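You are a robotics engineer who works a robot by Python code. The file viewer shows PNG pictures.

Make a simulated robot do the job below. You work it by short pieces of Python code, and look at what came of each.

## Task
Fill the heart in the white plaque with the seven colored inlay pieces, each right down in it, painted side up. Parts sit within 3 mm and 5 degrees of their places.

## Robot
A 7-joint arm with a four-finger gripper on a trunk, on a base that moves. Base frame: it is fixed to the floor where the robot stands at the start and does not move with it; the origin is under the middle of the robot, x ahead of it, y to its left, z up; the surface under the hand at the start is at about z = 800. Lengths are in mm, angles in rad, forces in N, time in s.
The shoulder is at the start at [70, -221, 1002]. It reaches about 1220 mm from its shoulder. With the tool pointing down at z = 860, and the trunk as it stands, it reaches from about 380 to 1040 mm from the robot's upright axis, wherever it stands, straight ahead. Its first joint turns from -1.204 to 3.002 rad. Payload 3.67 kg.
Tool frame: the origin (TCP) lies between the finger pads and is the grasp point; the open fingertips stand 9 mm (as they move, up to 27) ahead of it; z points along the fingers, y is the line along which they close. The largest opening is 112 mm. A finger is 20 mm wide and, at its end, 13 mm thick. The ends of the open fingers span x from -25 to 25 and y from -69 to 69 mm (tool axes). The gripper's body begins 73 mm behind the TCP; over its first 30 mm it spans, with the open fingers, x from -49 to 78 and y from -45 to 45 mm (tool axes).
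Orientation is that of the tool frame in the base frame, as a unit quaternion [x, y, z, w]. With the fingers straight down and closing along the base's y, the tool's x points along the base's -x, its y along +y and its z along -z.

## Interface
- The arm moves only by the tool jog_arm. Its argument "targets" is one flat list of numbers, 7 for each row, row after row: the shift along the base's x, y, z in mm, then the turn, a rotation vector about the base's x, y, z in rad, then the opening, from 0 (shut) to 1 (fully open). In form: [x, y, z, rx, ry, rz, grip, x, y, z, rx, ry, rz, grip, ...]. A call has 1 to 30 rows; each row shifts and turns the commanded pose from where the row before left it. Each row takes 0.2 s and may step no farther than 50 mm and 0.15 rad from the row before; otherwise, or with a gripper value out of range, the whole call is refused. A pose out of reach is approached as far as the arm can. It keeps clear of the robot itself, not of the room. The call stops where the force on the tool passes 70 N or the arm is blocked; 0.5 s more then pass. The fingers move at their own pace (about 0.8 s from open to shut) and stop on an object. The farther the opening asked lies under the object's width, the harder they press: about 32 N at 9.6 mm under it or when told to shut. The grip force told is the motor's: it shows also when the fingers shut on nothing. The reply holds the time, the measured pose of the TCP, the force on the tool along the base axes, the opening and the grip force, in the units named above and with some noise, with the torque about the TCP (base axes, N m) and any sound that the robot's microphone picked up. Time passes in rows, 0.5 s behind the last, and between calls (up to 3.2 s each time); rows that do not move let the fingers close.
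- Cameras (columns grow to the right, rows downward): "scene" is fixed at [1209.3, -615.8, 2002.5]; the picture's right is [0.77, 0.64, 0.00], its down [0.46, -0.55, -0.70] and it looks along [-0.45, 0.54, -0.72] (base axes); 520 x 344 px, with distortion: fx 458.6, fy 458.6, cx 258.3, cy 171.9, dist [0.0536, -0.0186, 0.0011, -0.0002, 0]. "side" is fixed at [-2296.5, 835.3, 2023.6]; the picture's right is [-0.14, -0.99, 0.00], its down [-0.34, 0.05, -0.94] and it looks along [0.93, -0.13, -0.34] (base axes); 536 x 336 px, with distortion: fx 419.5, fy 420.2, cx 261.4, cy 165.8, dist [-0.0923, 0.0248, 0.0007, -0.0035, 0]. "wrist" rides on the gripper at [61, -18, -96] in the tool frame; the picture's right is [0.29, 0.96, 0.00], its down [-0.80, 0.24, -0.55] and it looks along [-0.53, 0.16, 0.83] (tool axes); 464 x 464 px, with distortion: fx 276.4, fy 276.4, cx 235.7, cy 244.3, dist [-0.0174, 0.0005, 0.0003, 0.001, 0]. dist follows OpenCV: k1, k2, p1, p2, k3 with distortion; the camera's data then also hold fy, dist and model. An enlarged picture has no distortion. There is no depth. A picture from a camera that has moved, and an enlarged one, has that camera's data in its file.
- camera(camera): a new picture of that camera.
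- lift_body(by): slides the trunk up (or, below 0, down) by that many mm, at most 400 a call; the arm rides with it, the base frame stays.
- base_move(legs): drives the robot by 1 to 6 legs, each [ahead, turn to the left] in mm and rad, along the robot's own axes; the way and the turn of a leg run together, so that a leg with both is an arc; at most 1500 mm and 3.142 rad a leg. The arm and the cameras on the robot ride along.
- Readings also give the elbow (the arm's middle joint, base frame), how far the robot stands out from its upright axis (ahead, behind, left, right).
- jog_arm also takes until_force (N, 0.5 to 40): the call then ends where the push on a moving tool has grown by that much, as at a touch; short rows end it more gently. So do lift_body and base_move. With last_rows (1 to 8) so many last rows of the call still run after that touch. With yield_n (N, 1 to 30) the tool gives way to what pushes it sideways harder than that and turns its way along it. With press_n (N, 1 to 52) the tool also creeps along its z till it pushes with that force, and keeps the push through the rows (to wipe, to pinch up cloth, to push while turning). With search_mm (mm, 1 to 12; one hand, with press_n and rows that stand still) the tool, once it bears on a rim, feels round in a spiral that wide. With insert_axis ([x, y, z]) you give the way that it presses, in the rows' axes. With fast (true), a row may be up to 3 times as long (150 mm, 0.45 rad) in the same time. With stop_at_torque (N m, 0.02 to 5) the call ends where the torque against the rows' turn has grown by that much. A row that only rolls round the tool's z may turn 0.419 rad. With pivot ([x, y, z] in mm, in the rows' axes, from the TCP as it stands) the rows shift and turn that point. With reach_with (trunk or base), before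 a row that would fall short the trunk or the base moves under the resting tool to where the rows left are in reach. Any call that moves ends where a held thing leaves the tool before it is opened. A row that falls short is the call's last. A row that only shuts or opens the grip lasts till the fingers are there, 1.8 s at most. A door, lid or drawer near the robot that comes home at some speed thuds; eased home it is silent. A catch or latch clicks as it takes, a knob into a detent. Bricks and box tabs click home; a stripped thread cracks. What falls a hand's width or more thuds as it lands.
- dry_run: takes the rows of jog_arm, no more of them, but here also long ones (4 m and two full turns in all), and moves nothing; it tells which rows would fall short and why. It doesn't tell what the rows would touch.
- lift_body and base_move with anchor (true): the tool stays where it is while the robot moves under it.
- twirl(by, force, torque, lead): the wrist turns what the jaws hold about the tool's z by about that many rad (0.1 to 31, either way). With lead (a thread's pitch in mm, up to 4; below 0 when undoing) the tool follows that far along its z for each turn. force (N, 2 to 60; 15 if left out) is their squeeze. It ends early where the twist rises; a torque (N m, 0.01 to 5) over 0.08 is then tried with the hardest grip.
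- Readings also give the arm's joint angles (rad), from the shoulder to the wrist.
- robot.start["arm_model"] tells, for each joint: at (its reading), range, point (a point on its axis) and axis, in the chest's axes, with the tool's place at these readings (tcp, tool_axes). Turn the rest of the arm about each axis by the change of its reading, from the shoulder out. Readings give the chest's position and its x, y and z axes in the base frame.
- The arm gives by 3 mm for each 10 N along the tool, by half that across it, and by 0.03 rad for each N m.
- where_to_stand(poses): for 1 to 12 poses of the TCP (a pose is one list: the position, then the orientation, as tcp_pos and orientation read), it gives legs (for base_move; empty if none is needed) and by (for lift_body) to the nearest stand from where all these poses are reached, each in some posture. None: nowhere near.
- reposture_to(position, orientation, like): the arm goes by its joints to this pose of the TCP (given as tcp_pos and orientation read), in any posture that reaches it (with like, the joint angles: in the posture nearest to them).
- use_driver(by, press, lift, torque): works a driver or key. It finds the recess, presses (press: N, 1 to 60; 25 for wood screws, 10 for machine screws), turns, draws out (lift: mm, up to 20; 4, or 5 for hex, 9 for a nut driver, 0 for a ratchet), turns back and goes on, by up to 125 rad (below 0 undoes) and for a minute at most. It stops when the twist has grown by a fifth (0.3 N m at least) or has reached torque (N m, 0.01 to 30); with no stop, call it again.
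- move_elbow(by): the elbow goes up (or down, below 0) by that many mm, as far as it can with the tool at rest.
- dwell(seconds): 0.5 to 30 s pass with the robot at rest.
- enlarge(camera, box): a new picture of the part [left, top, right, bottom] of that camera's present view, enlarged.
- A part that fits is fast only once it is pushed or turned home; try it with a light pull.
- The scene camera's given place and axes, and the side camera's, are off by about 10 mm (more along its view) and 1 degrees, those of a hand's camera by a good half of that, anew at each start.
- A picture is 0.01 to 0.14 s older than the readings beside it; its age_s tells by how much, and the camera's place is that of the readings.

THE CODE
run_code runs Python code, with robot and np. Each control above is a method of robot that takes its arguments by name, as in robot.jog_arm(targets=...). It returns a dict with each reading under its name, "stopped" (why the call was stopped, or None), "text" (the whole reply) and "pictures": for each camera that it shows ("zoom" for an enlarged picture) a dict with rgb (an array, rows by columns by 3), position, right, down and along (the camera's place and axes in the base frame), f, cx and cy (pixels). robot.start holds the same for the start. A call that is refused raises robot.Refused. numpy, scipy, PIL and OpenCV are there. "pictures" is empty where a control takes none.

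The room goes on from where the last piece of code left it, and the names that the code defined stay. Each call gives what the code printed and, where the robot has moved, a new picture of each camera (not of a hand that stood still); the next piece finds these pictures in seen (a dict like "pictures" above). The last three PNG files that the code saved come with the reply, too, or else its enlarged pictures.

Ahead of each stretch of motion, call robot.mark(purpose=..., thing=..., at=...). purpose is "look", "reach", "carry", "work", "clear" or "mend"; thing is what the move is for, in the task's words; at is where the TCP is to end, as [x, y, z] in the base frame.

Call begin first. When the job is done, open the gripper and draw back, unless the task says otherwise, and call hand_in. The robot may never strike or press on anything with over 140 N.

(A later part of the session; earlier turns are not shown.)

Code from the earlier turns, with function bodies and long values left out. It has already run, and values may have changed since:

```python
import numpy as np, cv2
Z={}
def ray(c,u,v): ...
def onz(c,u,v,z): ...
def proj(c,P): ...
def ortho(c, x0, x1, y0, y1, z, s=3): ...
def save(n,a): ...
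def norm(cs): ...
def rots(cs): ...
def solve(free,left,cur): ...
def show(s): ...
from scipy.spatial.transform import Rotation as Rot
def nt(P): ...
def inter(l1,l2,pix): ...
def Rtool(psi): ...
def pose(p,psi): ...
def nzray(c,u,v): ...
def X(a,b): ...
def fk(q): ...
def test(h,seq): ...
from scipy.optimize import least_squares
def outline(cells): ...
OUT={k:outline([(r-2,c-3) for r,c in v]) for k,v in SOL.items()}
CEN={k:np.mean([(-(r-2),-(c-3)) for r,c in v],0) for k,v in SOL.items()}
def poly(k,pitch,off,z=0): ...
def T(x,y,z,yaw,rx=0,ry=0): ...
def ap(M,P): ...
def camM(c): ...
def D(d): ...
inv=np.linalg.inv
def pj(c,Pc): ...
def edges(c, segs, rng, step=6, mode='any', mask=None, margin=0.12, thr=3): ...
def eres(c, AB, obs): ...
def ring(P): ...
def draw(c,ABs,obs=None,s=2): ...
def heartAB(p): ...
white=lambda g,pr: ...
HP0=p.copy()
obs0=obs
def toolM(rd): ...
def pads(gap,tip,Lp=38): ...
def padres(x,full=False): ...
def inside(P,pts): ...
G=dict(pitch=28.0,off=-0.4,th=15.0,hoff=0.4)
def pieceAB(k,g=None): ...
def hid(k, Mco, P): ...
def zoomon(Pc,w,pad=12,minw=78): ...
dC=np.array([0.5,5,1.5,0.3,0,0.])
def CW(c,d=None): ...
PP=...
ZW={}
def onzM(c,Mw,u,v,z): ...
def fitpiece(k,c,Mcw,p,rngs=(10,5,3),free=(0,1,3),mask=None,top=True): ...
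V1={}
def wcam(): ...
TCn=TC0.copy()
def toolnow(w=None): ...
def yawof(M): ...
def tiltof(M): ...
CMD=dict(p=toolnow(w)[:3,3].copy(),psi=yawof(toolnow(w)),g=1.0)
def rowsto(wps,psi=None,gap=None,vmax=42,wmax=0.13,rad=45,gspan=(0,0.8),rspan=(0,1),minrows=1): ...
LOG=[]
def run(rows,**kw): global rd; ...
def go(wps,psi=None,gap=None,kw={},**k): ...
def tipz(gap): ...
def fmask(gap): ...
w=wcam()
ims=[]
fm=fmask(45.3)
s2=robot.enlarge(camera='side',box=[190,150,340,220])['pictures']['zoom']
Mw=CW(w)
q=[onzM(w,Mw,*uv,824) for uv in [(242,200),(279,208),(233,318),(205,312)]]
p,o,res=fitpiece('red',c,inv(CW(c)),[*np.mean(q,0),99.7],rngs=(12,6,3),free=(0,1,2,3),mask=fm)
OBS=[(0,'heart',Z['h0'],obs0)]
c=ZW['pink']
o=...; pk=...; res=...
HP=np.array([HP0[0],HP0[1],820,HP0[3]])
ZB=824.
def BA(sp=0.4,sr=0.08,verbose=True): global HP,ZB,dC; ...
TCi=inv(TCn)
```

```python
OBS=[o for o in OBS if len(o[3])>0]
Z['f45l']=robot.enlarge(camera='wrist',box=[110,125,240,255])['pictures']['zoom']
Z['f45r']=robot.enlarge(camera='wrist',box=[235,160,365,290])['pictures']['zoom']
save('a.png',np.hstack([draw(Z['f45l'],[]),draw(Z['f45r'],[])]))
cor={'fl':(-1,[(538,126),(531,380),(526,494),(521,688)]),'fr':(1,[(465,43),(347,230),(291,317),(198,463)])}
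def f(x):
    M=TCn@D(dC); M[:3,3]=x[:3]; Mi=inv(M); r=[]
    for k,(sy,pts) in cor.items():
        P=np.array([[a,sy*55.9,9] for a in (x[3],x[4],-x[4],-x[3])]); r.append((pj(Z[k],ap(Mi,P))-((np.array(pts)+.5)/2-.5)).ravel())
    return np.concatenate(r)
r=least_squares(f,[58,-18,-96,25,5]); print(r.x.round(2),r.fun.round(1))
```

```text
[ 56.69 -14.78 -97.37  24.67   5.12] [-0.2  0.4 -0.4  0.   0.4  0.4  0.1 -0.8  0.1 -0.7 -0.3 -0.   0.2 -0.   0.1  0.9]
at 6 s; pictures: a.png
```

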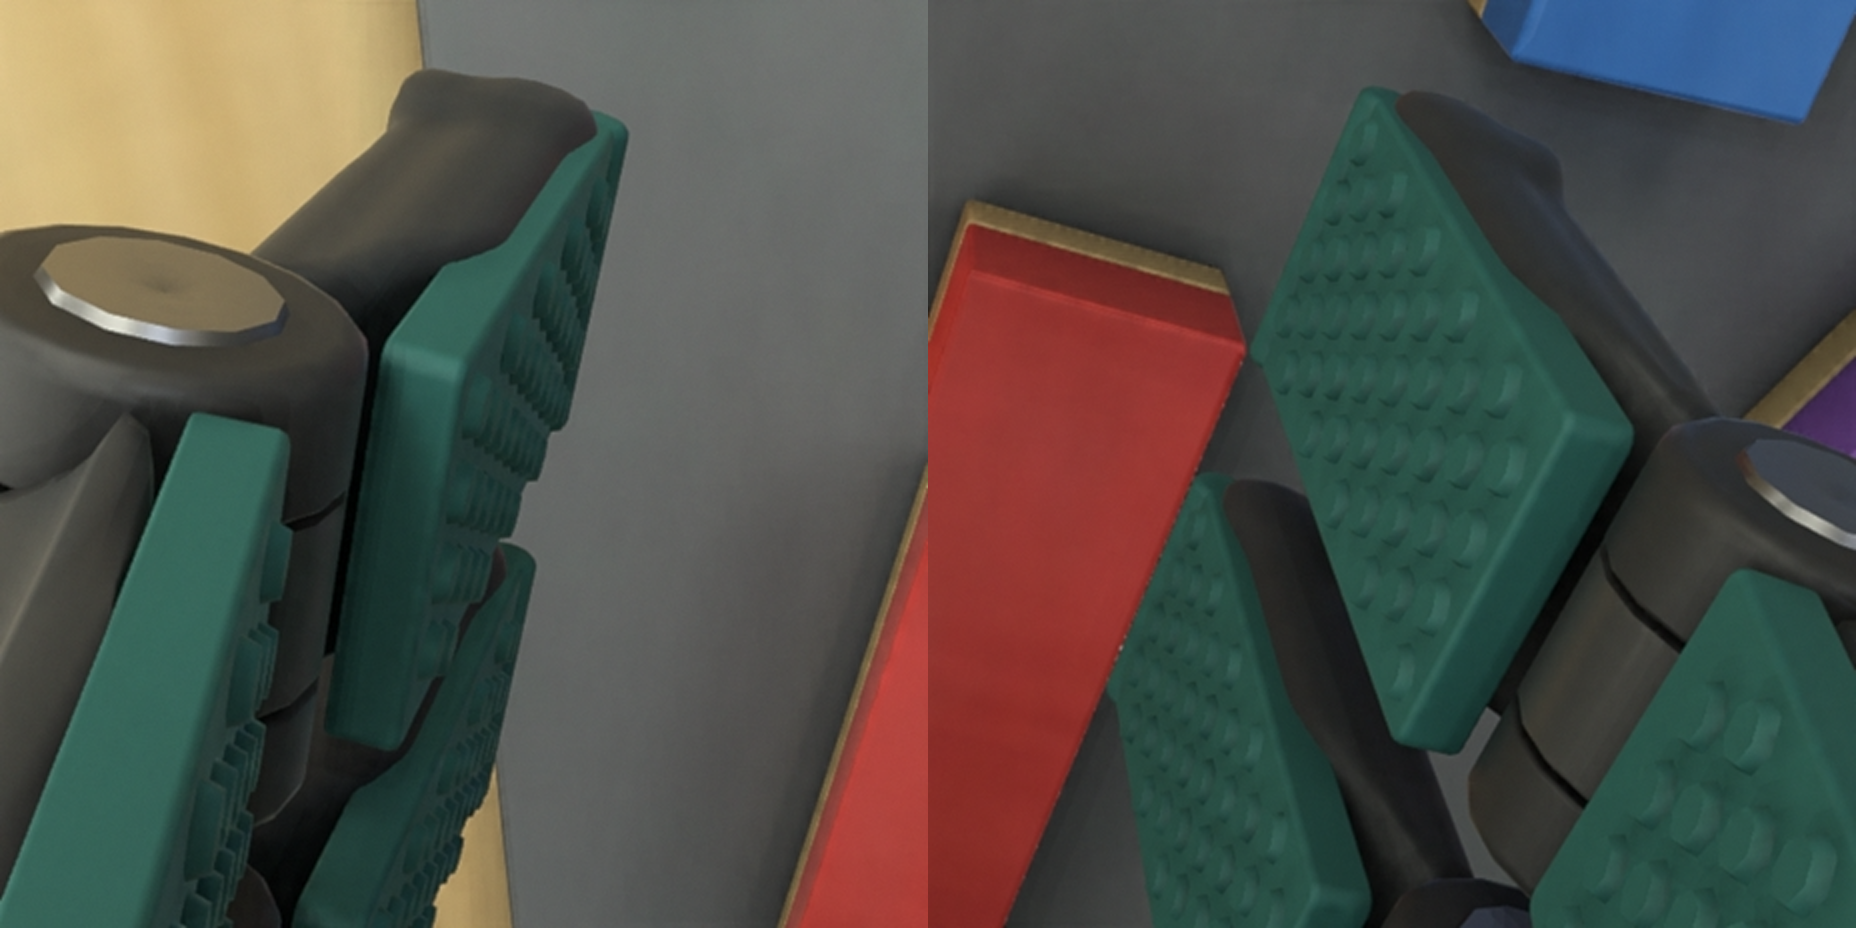

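```python
CAMP=r.x[:3].copy()
import inspect
def BA(sp=0.4,sr=0.08,verbose=True):
    global dC,HP,ZB
    names=sorted({k for _,k,_,_ in OBS if k!='heart'}); vs=sorted({v for v,_,_,_ in OBS})
    x0=np.r_[dC,G['pitch'],G['off'],G['hoff'],ZB,HP,np.concatenate([PP[k][[0,1,3]] for k in names]),np.zeros(6*len(vs))]
    nb=14+3*len(names); CM=[camM(c) for _,_,c,_ in OBS]
    def f(x):
        g=dict(G,pitch=x[6],off=x[7]); r=[]
        for (v,k,c,o),Mc in zip(OBS,CM):
            e=x[nb+6*vs.index(v):][:6]; Mi=inv(Mc@TCi@D(e)@TCn@D(x[:6]))
            if k=='heart': AB=ring(ap(Mi@T(*x[10:14]),poly('heart',x[6],x[8])))
            else:
                q=x[14+3*names.index(k):][:3]; AB=ap(Mi@T(q[0],q[1],x[9],q[2]),pieceAB(k.split('_')[0],g))
            e_=eres(c,AB,o)/0.5; r.append(np.sign(e_)*np.sqrt(np.log1p(e_**2))*0.3)
        e=x[nb:].reshape(-1,6)
        return np.concatenate(r+[(e[:,:3]/sp).ravel(),(e[:,3:]/sr).ravel(),((TCn@D(x[:6]))[:3,3]-CAMP)/0.7,x[3:6]/0.6])
    r=least_squares(f,x0,x_scale=1.0); x=r.x
    sd_=np.sqrt(np.diag(inv(r.jac.T@r.jac)))
    dC=x[:6].copy(); G.update(pitch=float(x[6]),off=float(x[7]),hoff=float(x[8])); ZB=x[9]; HP=x[10:14].copy()
    for i,k in enumerate(names): q=x[14+3*i:][:3]; PP[k]=np.array([q[0],q[1],ZB,q[2]])
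    if verbose:
        print('dC',dC.round(2),'+-',sd_[:6].round(2),'cam in tool',(TCn@D(dC))[:3,3].round(1)); print(G,'ZB',ZB.round(2),'HP',HP.round(2),sd_[6:14].round(2)); print(x[nb:].reshape(-1,6).round(2))
    return x
x=BA(); print({k:v.round(1) for k,v in PP.items()})
def tipfit(cor,gap):
    def f(x):
        Mi=inv(TCn@D(dC)); r=[]
        for c,sy,pts in cor:
            P=np.array([[a+x[3],sy*x[1]/2+x[2],x[0]] for a in (24.7,5.1,-5.1,-24.7)])[:len(pts)]; r.append((pj(c,ap(Mi,P))-((np.array(pts)+.5)/2-.5)).ravel())
        return np.concatenate(r)
    r=least_squares(f,[24,gap,0,0]); print('tip z, gap, y0, x0',r.x.round(2),r.fun.round(1))
tipfit([(Z['f45l'],-1,[(629,125),(568,428),(536,560)]),(Z['f45r'],1,[(434,90),(324,358),(273,476),(180,694)])],45.3)
tipfit([(Z[k],sy,pts) for k,(sy,pts) in cor.items()],111.8); print(tipz(45.3))
```

```text
dC [ 1.33  4.56  1.39  0.51 -0.39  0.08] +- [0.66 0.67 0.69 0.08 0.11 0.17] cam in tool [ 57.  -15.4 -97.4]
{'pitch': 28.095471827018503, 'off': -0.4070905091458355, 'th': 15.0, 'hoff': 0.35842924644865837} ZB 821.67 HP [714.27   8.37 818.37  30.36] [0.07 0.03 0.09 0.99 0.96 0.91 1.5  0.21]
[[-0.    0.   -0.   -0.02 -0.04 -0.  ]
 [ 0.28  0.01  0.33  0.01  0.05 -0.03]
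 [-0.18 -0.22 -0.33 -0.   -0.01  0.03]]
{'red': array([590. , 680.3, 821.7,  99.8]), 'green': array([502.5, 796.2, 821.7,  10.1]), 'pink': array([379. , 670.8, 821.7, 109.7]), 'yellow': array([370.4, 569.7, 821.7,  87.8]), 'purple': array([495.8, 615.9, 821.7, -98. ]), 'blue': array([571.4, 536.7, 821.7, 193.9]), 'orange': array([429. , 430. , 821.7,  21.5]), 'red_old': array([622.6, 616.4, 821.7,  99.6])}
tip z, gap, y0, x0 [25.31 45.56 -0.74  0.79] [-0.1  1.8 -1.1 -0.8  0.5  1.6  1.4 -1.4 -0.2 -1.6 -0.9  1.3  0.5 -1.1]
tip z, gap, y0, x0 [  9.2  111.93  -0.73   0.35] [-0.4  0.7 -0.5  0.5  0.4  0.5  0.2 -0.5 -0.  -1.2 -0.3 -0.3  0.4 -0.4  0.4  0.7]
24.289750240849074
at 6 s; pictures: none, as the robot has not moved
```

```python
def tipz(gap): return 27-81*(1-np.sqrt(1-((gap/2-5.1)/81)**2))
# recess depth from the far walls
c=Z['h0']; Mi=inv(CW(c)); 
def hAB(dz): return ring(ap(Mi@T(*HP),poly('heart',G['pitch'],G['hoff'],-dz)))
for pt in [(470,661),(505,653),(300,788),(380,773),(620,723),(700,708),(150,727)]:
    o=np.array([[0,(pt[0]+.5)/2-.5,(pt[1]+.5)/2-.5]]); 
    AB=hAB(0); mid=pj(c,AB.mean(1)); i=np.argmin(np.linalg.norm(mid-o[0,1:],axis=1)); o[0,0]=i
    print(least_squares(lambda d:eres(c,hAB(d[0]),o),[8]).x.round(1),end=' ')
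print()
for v,k,c,o in OBS:
    if k in('red','blue','green','pink','purple','red_old'):
        kk=k.split('_')[0]; M=inv(CW(c))@T(*PP[k]); nT=len(OUT[kk][0]); g=dict(G,th=16.)
        AB=ap(M,pieceAB(kk,g)); ob=edges(c,[(i,*s) for i,s in enumerate(AB) if i>=nT],5,4,mode=lambda g,pr:-(g[:,0]-g[:,2]),mask=lambda P:hid(kk,M,P))
        if len(ob)>5:
            r=least_squares(lambda d:eres(c,ap(M,pieceAB(kk,dict(G,th=d[0]))),ob),[16],loss='cauchy',f_scale=.5); print(v,k,r.x.round(1),len(ob),np.median(abs(r.fun)).round(2))
def err(): 
    M=toolnow(); return M[:3,3]-CMD['p'], yawof(M)-CMD['psi']
e,ey=err(); tg=np.array([*PP['red'][:2],ZB-7+tipz(27.3)])
robot.mark(purpose='reach',thing='red inlay piece',at=list(map(float,tg)))
go([tg-e+[0,0,32],tg-e],PP['red'][3]-ey,42,vmax=25)
```

```text
[6.5] [6.8] [7.5] [6.9] [7.2] [6.6] [7.4] 
1 green [16.4] 70 0.06
1 pink [16.4] 67 0.03
1 purple [15.7] 46 0.04
1 blue [16.] 104 0.12
1 red_old [16.2] 99 0.19
2 red [18.3] 27 0.05
2 blue [17.5] 99 0.2
2 purple [17.6] 34 0.05
rows 6 stopped None | cmd [588.6 682.3 843.6] 99.63 | cam-tool [589.3 683.8 843.8] 99.91 [-0.25 -0.02] | tcp [589.2, 681.5, 842.3] F [0.2, 0.2, -0.3] gap 42.6 0.1 q [2.183, 0.049, 0.471, 1.251, -0.476, -1.054, -0.34] []
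at 7 s; pictures: scene, wrist, side
```

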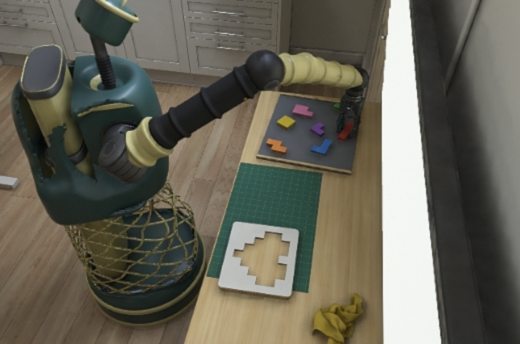

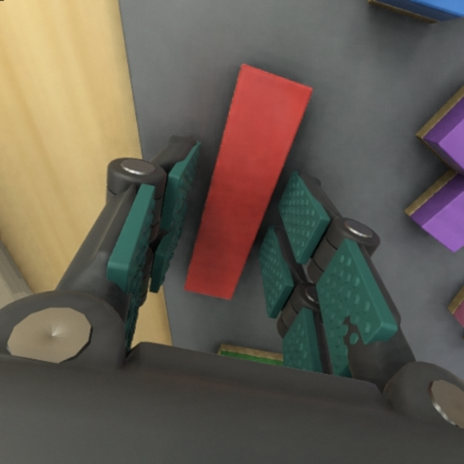

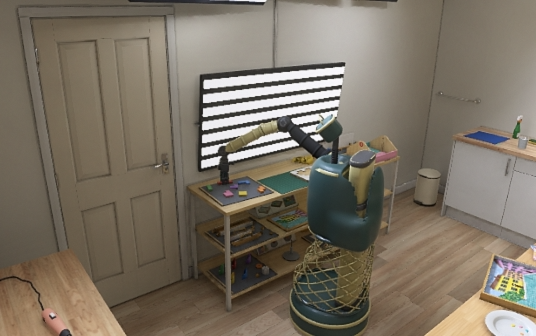

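```python
G['th']=16.3; DEP=7.0
FL=np.diag([-1.,1,-1,1])   # hand frame H: origin TCP, x = look direction (tool -x), z up
def HCm(): return FL@TCn@D(dC)   # camera -> hand frame
def relfit(k,p,gap,rngs=(14,7,3,3),free=(0,1,2,3),usemask=True,mask2=None):
    w=wcam(); Mi=inv(HCm()); p=list(p)+[0]*(6-len(p))
    c=zoomon(ap(Mi@T(*p),pieceAB(k)[:,0]),w,pad=18); fm=fmask(gap)
    m=(lambda P:fm(P) or (mask2 is not None and mask2(P))) if usemask else None
    p,o,res=fitpiece(k,c,Mi,p,rngs=rngs,free=free,mask=m)
    print(k,'in hand frame',p.round(2),len(o),np.median(abs(res)).round(2))
    return p,c,o,draw(c,[ap(Mi@T(*p),pieceAB(k))],o)
p,c,o,im=relfit('red',[-1,0,-20,0],42.6); save('a.png',im)
for l in LOG: print(l[0],l[1][:3,3].round(1),l[2])
for i in range(3):
    a=robot.enlarge(camera='wrist',box=[100,100,200+i,200+i]); print(a['pictures']['zoom']['position'],a['text'][:200])
print(seen['wrist']['position'])
```

```text
red in hand frame [ -2.38  -0.49 -17.41  -0.05   0.     0.  ] 245 0.13
{'p': array([621., 619., 895.]), 'psi': np.float64(99.7), 'g': np.float64(0.4107142857142857)} [622.5 616.9 892.6] [623.6, 616.5, 893.7]
{'p': array([588.57953497, 682.33371031, 843.55101423]), 'psi': np.float64(99.63348221803598), 'g': np.float64(0.375)} [589.3 683.8 843.8] [589.2, 681.5, 842.3]
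[617.5 627.2 940.1] 4.57 times; it has an f, cx and cy of its own
[617.5 627.2 940.1] 4.52 times; it has an f, cx and cy of its own
[617.5 627.2 940.1] 4.48 times; it has an f, cx and cy of its own
[617.5 627.2 940.1]
at 7 s; pictures: a.png
```

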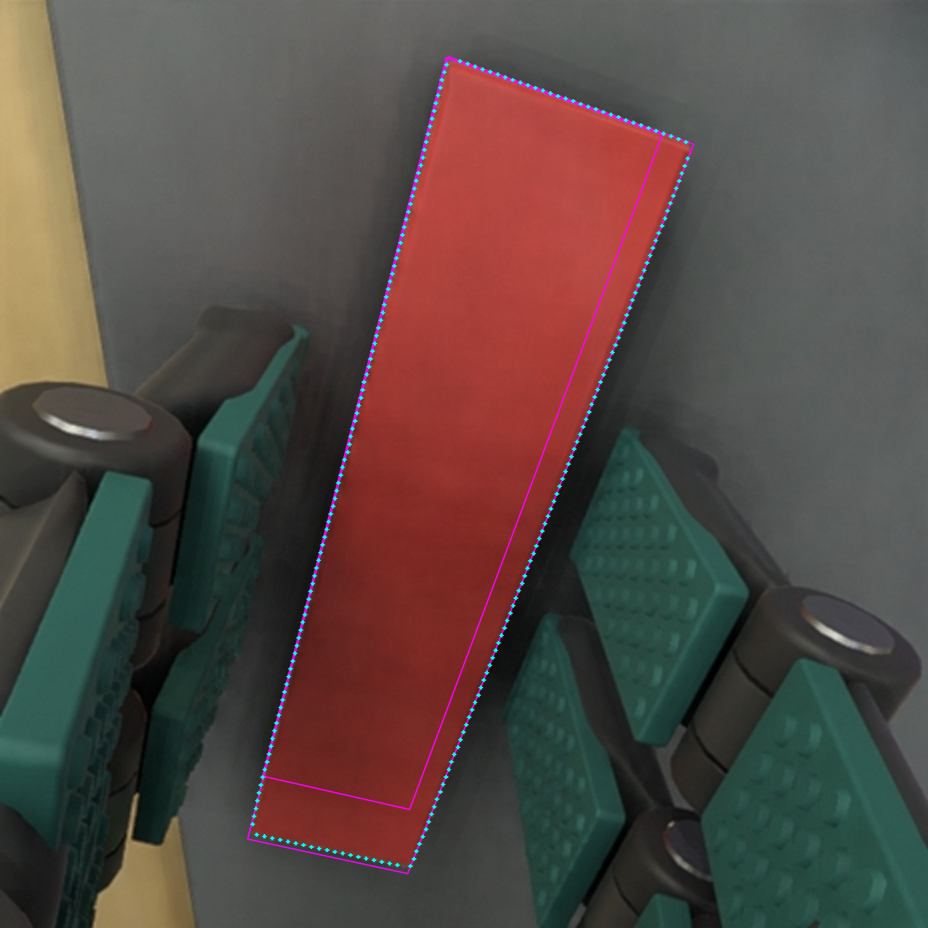

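```python
Mi=inv(HCm())
for free,fo in (((0,1,2,3),1),((0,1,2,3,4,5),0),((0,1,2,3,4,5),1)):
    free=list(free)
    def f(x):
        q=p.copy(); q[free]=x[:-1]; return np.r_[eres(c,ap(Mi@T(*q),pieceAB('red',dict(G,off=x[-1] if fo else G['off']))),o),1e-3*x[-1]]
    r=least_squares(f,np.r_[p[free],G['off']],loss='soft_l1',f_scale=1); print(r.x.round(2),np.std(r.fun).round(2),[r.fun[:-1][o[:,0]==i].mean().round(2) for i in range(4)])
a=robot.enlarge(camera='wrist',box=[228,50,320,142]); b=robot.enlarge(camera='wrist',box=[175,235,255,315])
save('a.png',np.hstack([draw(a['pictures']['zoom'],[]),draw(b['pictures']['zoom'],[])]))
```

```text
[ -2.14  -0.23 -19.35  -0.05  -0.16] 0.16 [np.float64(0.01), np.float64(-0.0), np.float64(0.01), np.float64(-0.0)]
[ -2.39  -0.45 -18.02   0.02   1.54   0.69   0.  ] 0.3 [np.float64(0.13), np.float64(-0.26), np.float64(0.13), np.float64(-0.05)]
[ -2.08  -0.17 -19.81  -0.09  -0.12  -0.33  -0.09] 0.15 [np.float64(-0.0), np.float64(-0.0), np.float64(0.0), np.float64(0.0)]
at 7 s; pictures: a.png
```

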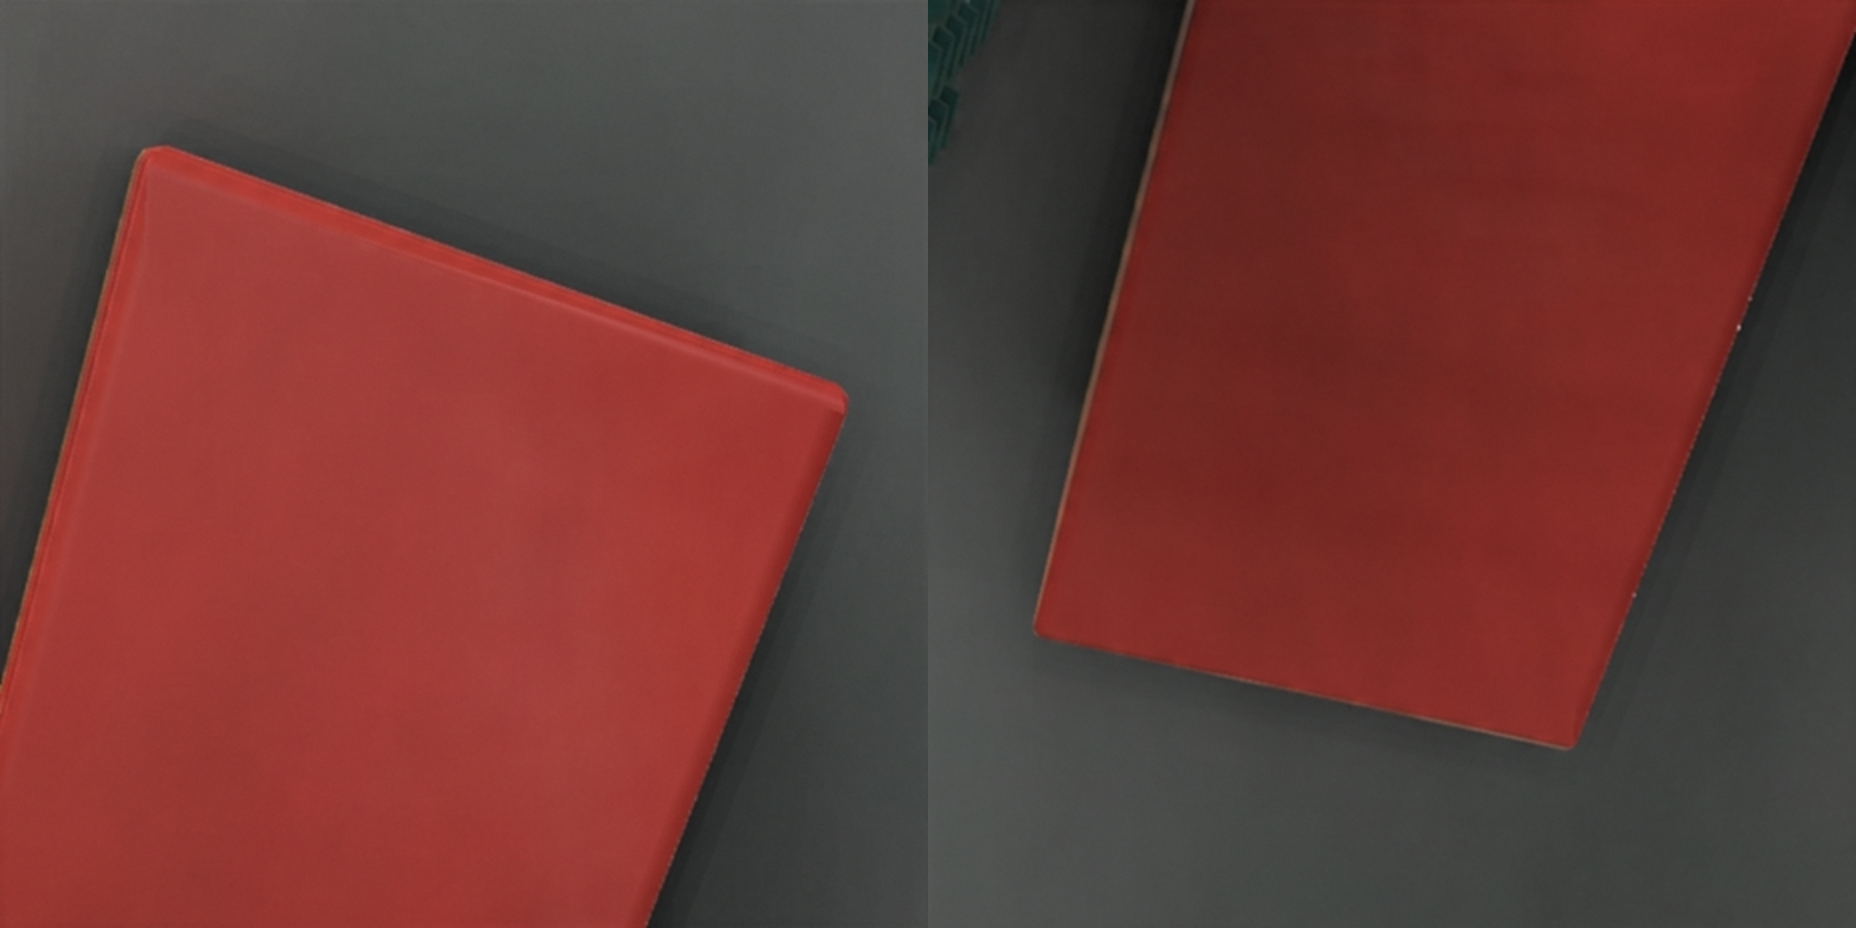

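```python
def slot(k,hp=None):
    hp=HP if hp is None else hp
    return ap(T(*hp),[[*(CEN[k]*G['pitch']),0]])[0]
def grip(gap,n=1): return run([[0,0,0,0,0,0,gap/112]]*n)
def handtarget(k,pin,zbot):
    psi=HP[3]-pin[3]; psi=(psi+180)%360-180; s=slot(k); o=Rot.from_euler('z',psi,degrees=True).apply([pin[0],pin[1],0])
    return np.array([s[0]-o[0],s[1]-o[1],HP[2]+zbot+G['th']-pin[2]]),psi
robot.mark(purpose='reach',thing='red inlay piece',at=list(map(float,CMD['p'])))
grip(17)
pin,c,o,im=relfit('red',[-2.1,-0.3,-19.4,0],26,usemask=True); save('a.png',im)
```

```text
rows 1 stopped None | cmd [588.6 682.3 843.6] 99.63 | cam-tool [588.5 683.1 844.2] 99.88 [ 0.09 -0.38] | tcp [588.4, 682.0, 843.6] F [0.4, 0.5, 2.4] gap 27.6 31.7 q [2.189, 0.047, 0.469, 1.26, -0.478, -1.044, -0.337] []
red in hand frame [ -2.14  -0.98 -18.78  -0.13   0.     0.  ] 122 0.09
at 9 s; pictures: scene, wrist, side, a.png
```

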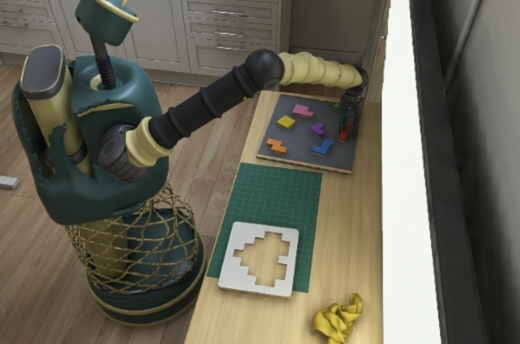

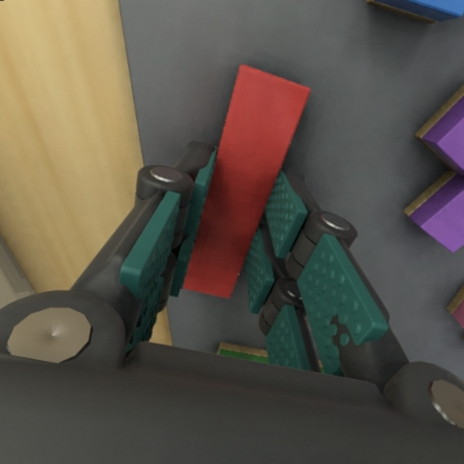

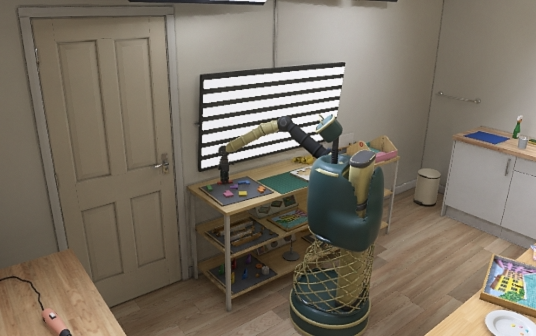

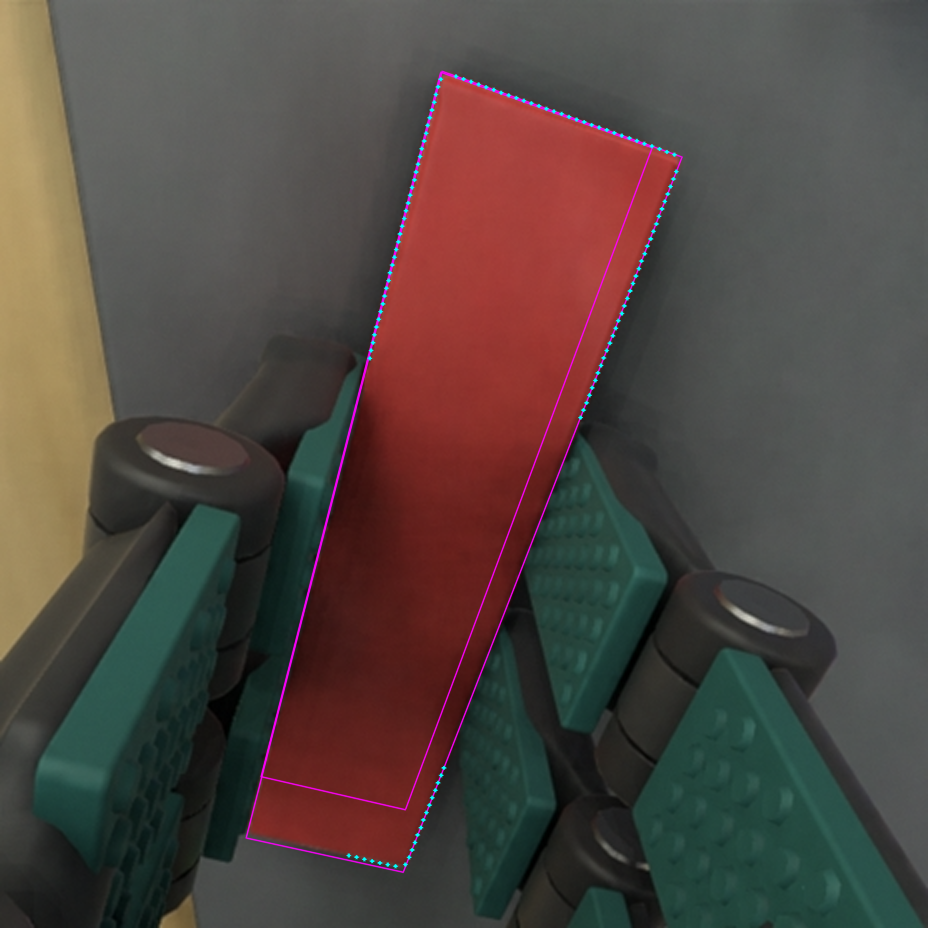

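```python
pin=np.array([-2.0,-0.8,-19.6,-0.1])
def carry(k,pin,zbot=14,lift=55):
    tg,psi=handtarget(k,pin,zbot); a=CMD['p'].copy()
    robot.mark(purpose='carry',thing=k+' inlay piece',at=list(map(float,tg)))
    R_=rowsto([a+[0,0,lift],tg+[0,0,38],tg],psi,None,vmax=48,rad=35,rspan=(0.05,0.93))
    t_=robot.dry_run(targets=[float(v) for v in R_.ravel()])['text']; print(t_)
    if 'every row' in t_: run(R_)
carry('red',pin)
```

```text
every row is in reach
rows 18 stopped None | cmd [679.2 -11.2 868.3] 30.46 | cam-tool [680.7 -11.5 867.4] 30.5 [-0.07 -0.05] | tcp [681.5, -13.6, 869.3] F [-0.1, -0.2, -1.0] gap 27.6 31.1 q [2.901, 0.199, -0.733, 2.3, 0.031, -0.529, -0.412] []
at 13 s; pictures: scene, wrist, side
```

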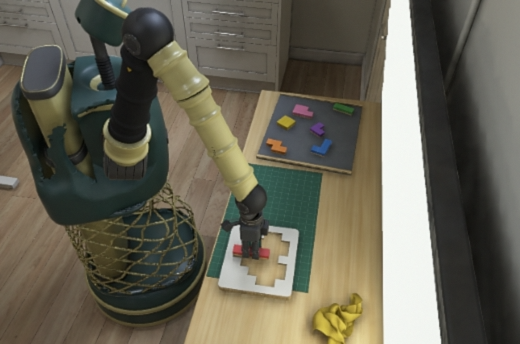

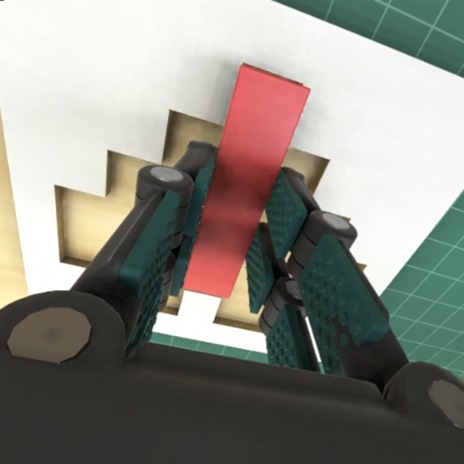

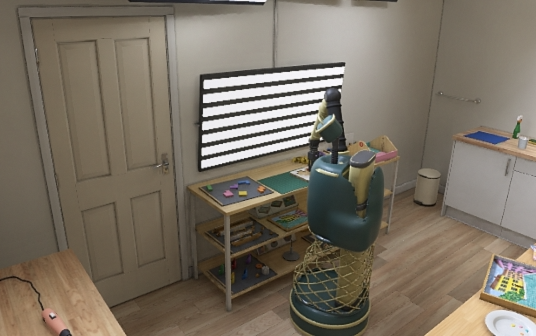

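```python
RR=0.8; G['off']=-0.2
def sideinfo(k,g):
    P=poly(k,g['pitch'],g['off']); AB=ring(P); d=AB[:,1]-AB[:,0]; d/=np.linalg.norm(d,axis=1)[:,None]
    return AB,np.c_[d[:,1],-d[:,0],np.zeros(len(d))],d
def pAB(k,Mco,g=None):
    # view-dependent edge lines in the camera frame; first n: top edges, next n: bottom edges
    g=g or G; r=g.get('r',RR); AB,N,d=sideinfo(k,g); c0=inv(Mco)[:3,3]
    h=((c0-AB[:,0])*N).sum(1); th_=np.arctan2(-h,c0[2]); ph=np.where(h>0,np.pi/4,th_)
    z=np.array([0,0,1.]); top=AB+(N*(r*np.cos(ph)-r)[:,None]+z*(r*np.sin(ph)-r)[:,None])[:,None]
    tb=np.arctan2(np.abs(h),c0[2]+g['th']); rb=g.get('rb',0.5)
    bot=AB+(N*(rb*np.cos(tb)-rb)[:,None]+z*(-g['th']+rb-rb*np.sin(tb))[:,None])[:,None]
    return ap(Mco,np.concatenate([top,bot])),h/c0[2]
def occl(k,Mco,P,grow=0.6,depth=None):
    Mi=inv(Mco); p=ap(Mi,P); c0=Mi[:3,3]; th=G['th']
    z0=max(p[2],-th)
    if z0>-0.3: return False
    zz=np.linspace(z0,0,9)[:,None]; q=p+(c0-p)*(zz-p[2])/(c0[2]-p[2])
    return inside(poly(k,G['pitch'],G['off']+grow),q).any()
def tiles(n=3,box=(0,0,464,380)):
    out=[]
    for y in (0,110,215):
        for x in (0,100,200,299):
            out.append(robot.enlarge(camera='wrist',box=[x,y,x+165,y+165])['pictures']['zoom'])
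    return out
OUTER=None
def hAB(g=None):
    g=g or G; A=ring(poly('heart',g['pitch'],g['hoff']))
    if OUTER is None: return A
    a,b,c_,d=OUTER; m=14
    return np.concatenate([A,np.array([[[a,c_+m,0],[a,d-m,0]],[[b,c_+m,0],[b,d-m,0]],[[a+m,c_,0],[b-m,c_,0]],[[a+m,d,0],[b-m,d,0]]],float)])
def whitemode(g,pr):
    return g[:,2]*(np.roll(pr.min(1),-8)>0.62*WL)
WL=230
# outer rectangle from the first view
c=Z['wplaque']; M=inv(CW(c))@T(*HP); Mi_=inv(T(*HP))
print([ap(Mi_,onzM(c,CW(c),*uv,HP[2])).round(1) for uv in [(200,88),(428,200),(280,380),(60,275)]])
```

```text
[array([-122.3,   -9.1,    0. ]), array([-20.9, 123.3,   0. ]), array([96.3, 15.5,  0. ]), array([ -27.5, -124.1,    0. ])]
at 13 s; pictures: none, as the robot has not moved
```

```python
OUTER=np.array([-122.3,96.3,-124,124.])
nH=len(OUT['heart'][0])
def hsegs(AB):
    # orient every edge so that white lies on the same side
    return AB
A=hAB(); 
def hAB(g=None,outer=None):
    g=g or G; A=ring(poly('heart',g['pitch'],g['hoff'])); a,b,c_,d=OUTER if outer is None else outer; m=14
    return np.concatenate([A,np.array([[[a,c_+m,0],[a,d-m,0]],[[b,d-m,0],[b,c_+m,0]],[[b-m,c_,0],[a+m,c_,0]],[[a+m,d,0],[b-m,d,0]]],float)])
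for rng in (5,3):
    ob=edges(c,[(i,*s) for i,s in enumerate(ap(M,hAB())) if i>=nH],rng,4,mode=white)
    r=least_squares(lambda x:eres(c,ap(M,hAB(outer=x)),ob),OUTER,loss='cauchy',f_scale=.4); OUTER=r.x; print(OUTER.round(2),len(ob),np.median(abs(r.fun)))
def fitscene(objs,gap,held=None,TL=None,rngs=(12,6,3),show=True,gfree=()):
    # objs: name -> [x,y,z,yaw,rx,ry] in the hand frame. 'heart' and the held piece are free in 6 dof; laid pieces lie in the heart (pose given in the heart frame)
    TL=TL or tiles(); Mi=inv(HCm()); fm=fmask(gap); g=dict(G)
    names=list(objs); objs={k:np.array(v,float) for k,v in objs.items()}; laid=[k for k in names if k not in('heart',held)]
    init={k:v.copy() for k,v in objs.items()}
    def mats(ob,dz=0):
        H=Mi@T(*ob['heart']); Ms={'heart':H}
        for k in laid: q=ob[k]; Ms[k]=H@T(q[0],q[1],q[2]+dz,q[3])
        if held: Ms[held]=Mi@T(*ob[held])
        return Ms
    cen=np.array([[(232-t_['cx'])/t_['f'],(232-t_['cy'])/t_['f']] for t_ in TL]); dz=0
    for rng in rngs:
        Ms=mats(objs,dz); O=[]
        for j,t_ in enumerate(TL):
            for k in names:
                def mk(P,k=k,j=j):
                    if np.argmin(np.abs(cen-P[:2]/P[2]).max(1))!=j or fm(P): return True
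                    for k2 in names:
                        if k2=='heart': continue
                        if k2==k:
                            if hid(k,Ms[k],P+np.array([0,0,0])) and ap(inv(Ms[k]),P)[2]<-3 and occl(k,Ms[k],P,-0.3): return True
                        elif occl(k2,Ms[k2],P,0.3+rng*0.13): return True
                    return False
                if k=='heart':
                    o=edges(t_,[(i,*s) for i,s in enumerate(ap(Ms[k],hAB()))],rng,7,mode=white,mask=mk,thr=6)
                else:
                    AB,h=pAB(k,Ms[k],g); nT=len(h)
                    use=[i for i in range(nT) if h[i]<0.0 or h[i]>0.12]+([nT+i for i in range(nT) if h[i]>0.0] if k==held else [])
                    o=edges(t_,[(i,*AB[i]) for i in use],min(rng,6) if k==held else rng,7,mask=mk)
                if len(o): O.append((t_,k,o,j))
        def unpack(x):
            ob={k:v.copy() for k,v in objs.items()}; ob['heart']=x[:6]; n=7
            if held: ob[held]=x[n:n+6]; n+=6
            for k in laid: ob[k][[0,1,3]]=x[n:n+3]; n+=3
            g2=dict(g); g2.update({a:x[n+i] for i,a in enumerate(gfree)})
            return ob,x[6],g2
        def f(x,raw=False):
            ob,dz,g2=unpack(x); Ms=mats(ob,dz); AB={k:(ap(Ms[k],hAB(g2)) if k=='heart' else pAB(k,Ms[k],g2)[0]) for k in names}; r=[]
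            for t_,k,o,j in O:
                e=eres(t_,AB[k],o)
                r.append(e if raw else np.sign(e)*np.sqrt(np.log1p((e/(0.25*rng))**2))*0.4)
            if raw: return r
            r.append(ob['heart'][4:]/0.5); r.append([dz/0.3])
            if held: r+= [(ob[held][4:]-init[held][4:])/0.25,[(ob[held][2]-init[held][2])/0.5]]
            for k in laid: r.append((ob[k]-init[k])[[0,1,3]]/1.0)
            r.append([(g2[a]-G[a])/0.3 for a in gfree])
            return np.concatenate(r)
        x0=np.r_[objs['heart'],dz,objs[held] if held else [],np.concatenate([objs[k][[0,1,3]] for k in laid]) if laid else [],[g[a] for a in gfree]]
        r=least_squares(f,x0); objs,dz,g=unpack(r.x)
    raw=f(r.x,True); Ms=mats(objs,dz)
    for k in names:
        e=np.concatenate([a for a,o in zip(raw,O) if o[1]==k]+[[]])
        print(k,objs[k].round(2),'n',len(e),'med',np.median(abs(e)).round(2) if len(e) else None,('dev',(objs[k][:2]-CEN[k]*G['pitch']).round(2)) if k in laid else '')
    print('dz',round(dz,2),{a:round(g[a],2) for a in gfree})
    if show:
        c=robot.enlarge(camera='wrist',box=[0,0,464,464])['pictures']['zoom']; S=3
        big=np.zeros((380*S,464*S,3),np.uint8); U,V=np.meshgrid((np.arange(464*S)+.5)/S-.5,(np.arange(380*S)+.5)/S-.5); Xn=(U-c['cx'])/c['f']; Yn=(V-c['cy'])/c['f']
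        idx=np.argmin(np.stack([np.maximum(abs(Xn-a),abs(Yn-b)) for a,b in cen]),0)
        for j,t_ in enumerate(TL):
            im=cv2.remap(t_['rgb'],(Xn*t_['f']+t_['cx']).astype(np.float32),(Yn*t_['f']+t_['cy']).astype(np.float32),cv2.INTER_LINEAR); big[idx==j]=im[idx==j]
        cb=dict(rgb=big,f=c['f']*S,cx=(c['cx']+.5)*S-.5,cy=(c['cy']+.5)*S-.5)
        pts=np.concatenate([np.c_[o[:,0],(o[:,1]-t_['cx'])/t_['f']*cb['f']+cb['cx'],(o[:,2]-t_['cy'])/t_['f']*cb['f']+cb['cy']] for t_,k,o,j in O])
        save('fit.png',draw(cb,[ap(Ms['heart'],hAB())]+[pAB(k,Ms[k],g)[0][:len(OUT[k][0])] for k in names if k!='heart'],pts,s=1))
    return objs,dz
def heartinhand():
    M=toolnow()@FL; H=inv(M)@T(*HP); return [*H[:3,3],np.degrees(np.arctan2(H[1,0],H[0,0])),0,0]
TL=tiles(); print(np.round(heartinhand(),1))
ob,dz=fitscene({'heart':heartinhand(),'red':[*pin,0,0]},27.6,'red',TL,rngs=(20,10,5,3),gfree=('off','hoff'))
def inheart(ob,k):
    M=inv(T(*ob['heart']))@T(*ob[k]); b=ap(M,[0,0,-G['th']]); rv=Rot.from_matrix(M[:3,:3]).as_rotvec(degrees=True)
    print(k,'bottom centre in heart frame: dev',(b[:2]-CEN[k]*G['pitch']).round(2),'height',b[2].round(2),'rot',rv.round(2)); return b,rv
inheart(ob,'red')
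```

```text
[-122.66   93.75 -122.49  122.42] 294 0.028065683575615008
[-122.66   93.75 -122.49  122.42] 291 0.02671353223726669
[ 39.    0.1 -49.   -0.1   0.    0. ]
heart [ 40.09   0.92 -49.22  -0.13  -0.04   0.1 ] n 241 med 0.12 
red [ -2.7   -0.7  -19.21  -0.2    0.06  -0.15] n 113 med 0.14 
dz -0.0 {'off': np.float64(-0.38), 'hoff': np.float64(0.55)}
red bottom centre in heart frame: dev [-0.63 -1.71] height 13.64 rot [ 0.1  -0.25 -0.07]
at 13 s; pictures: fit.png
```

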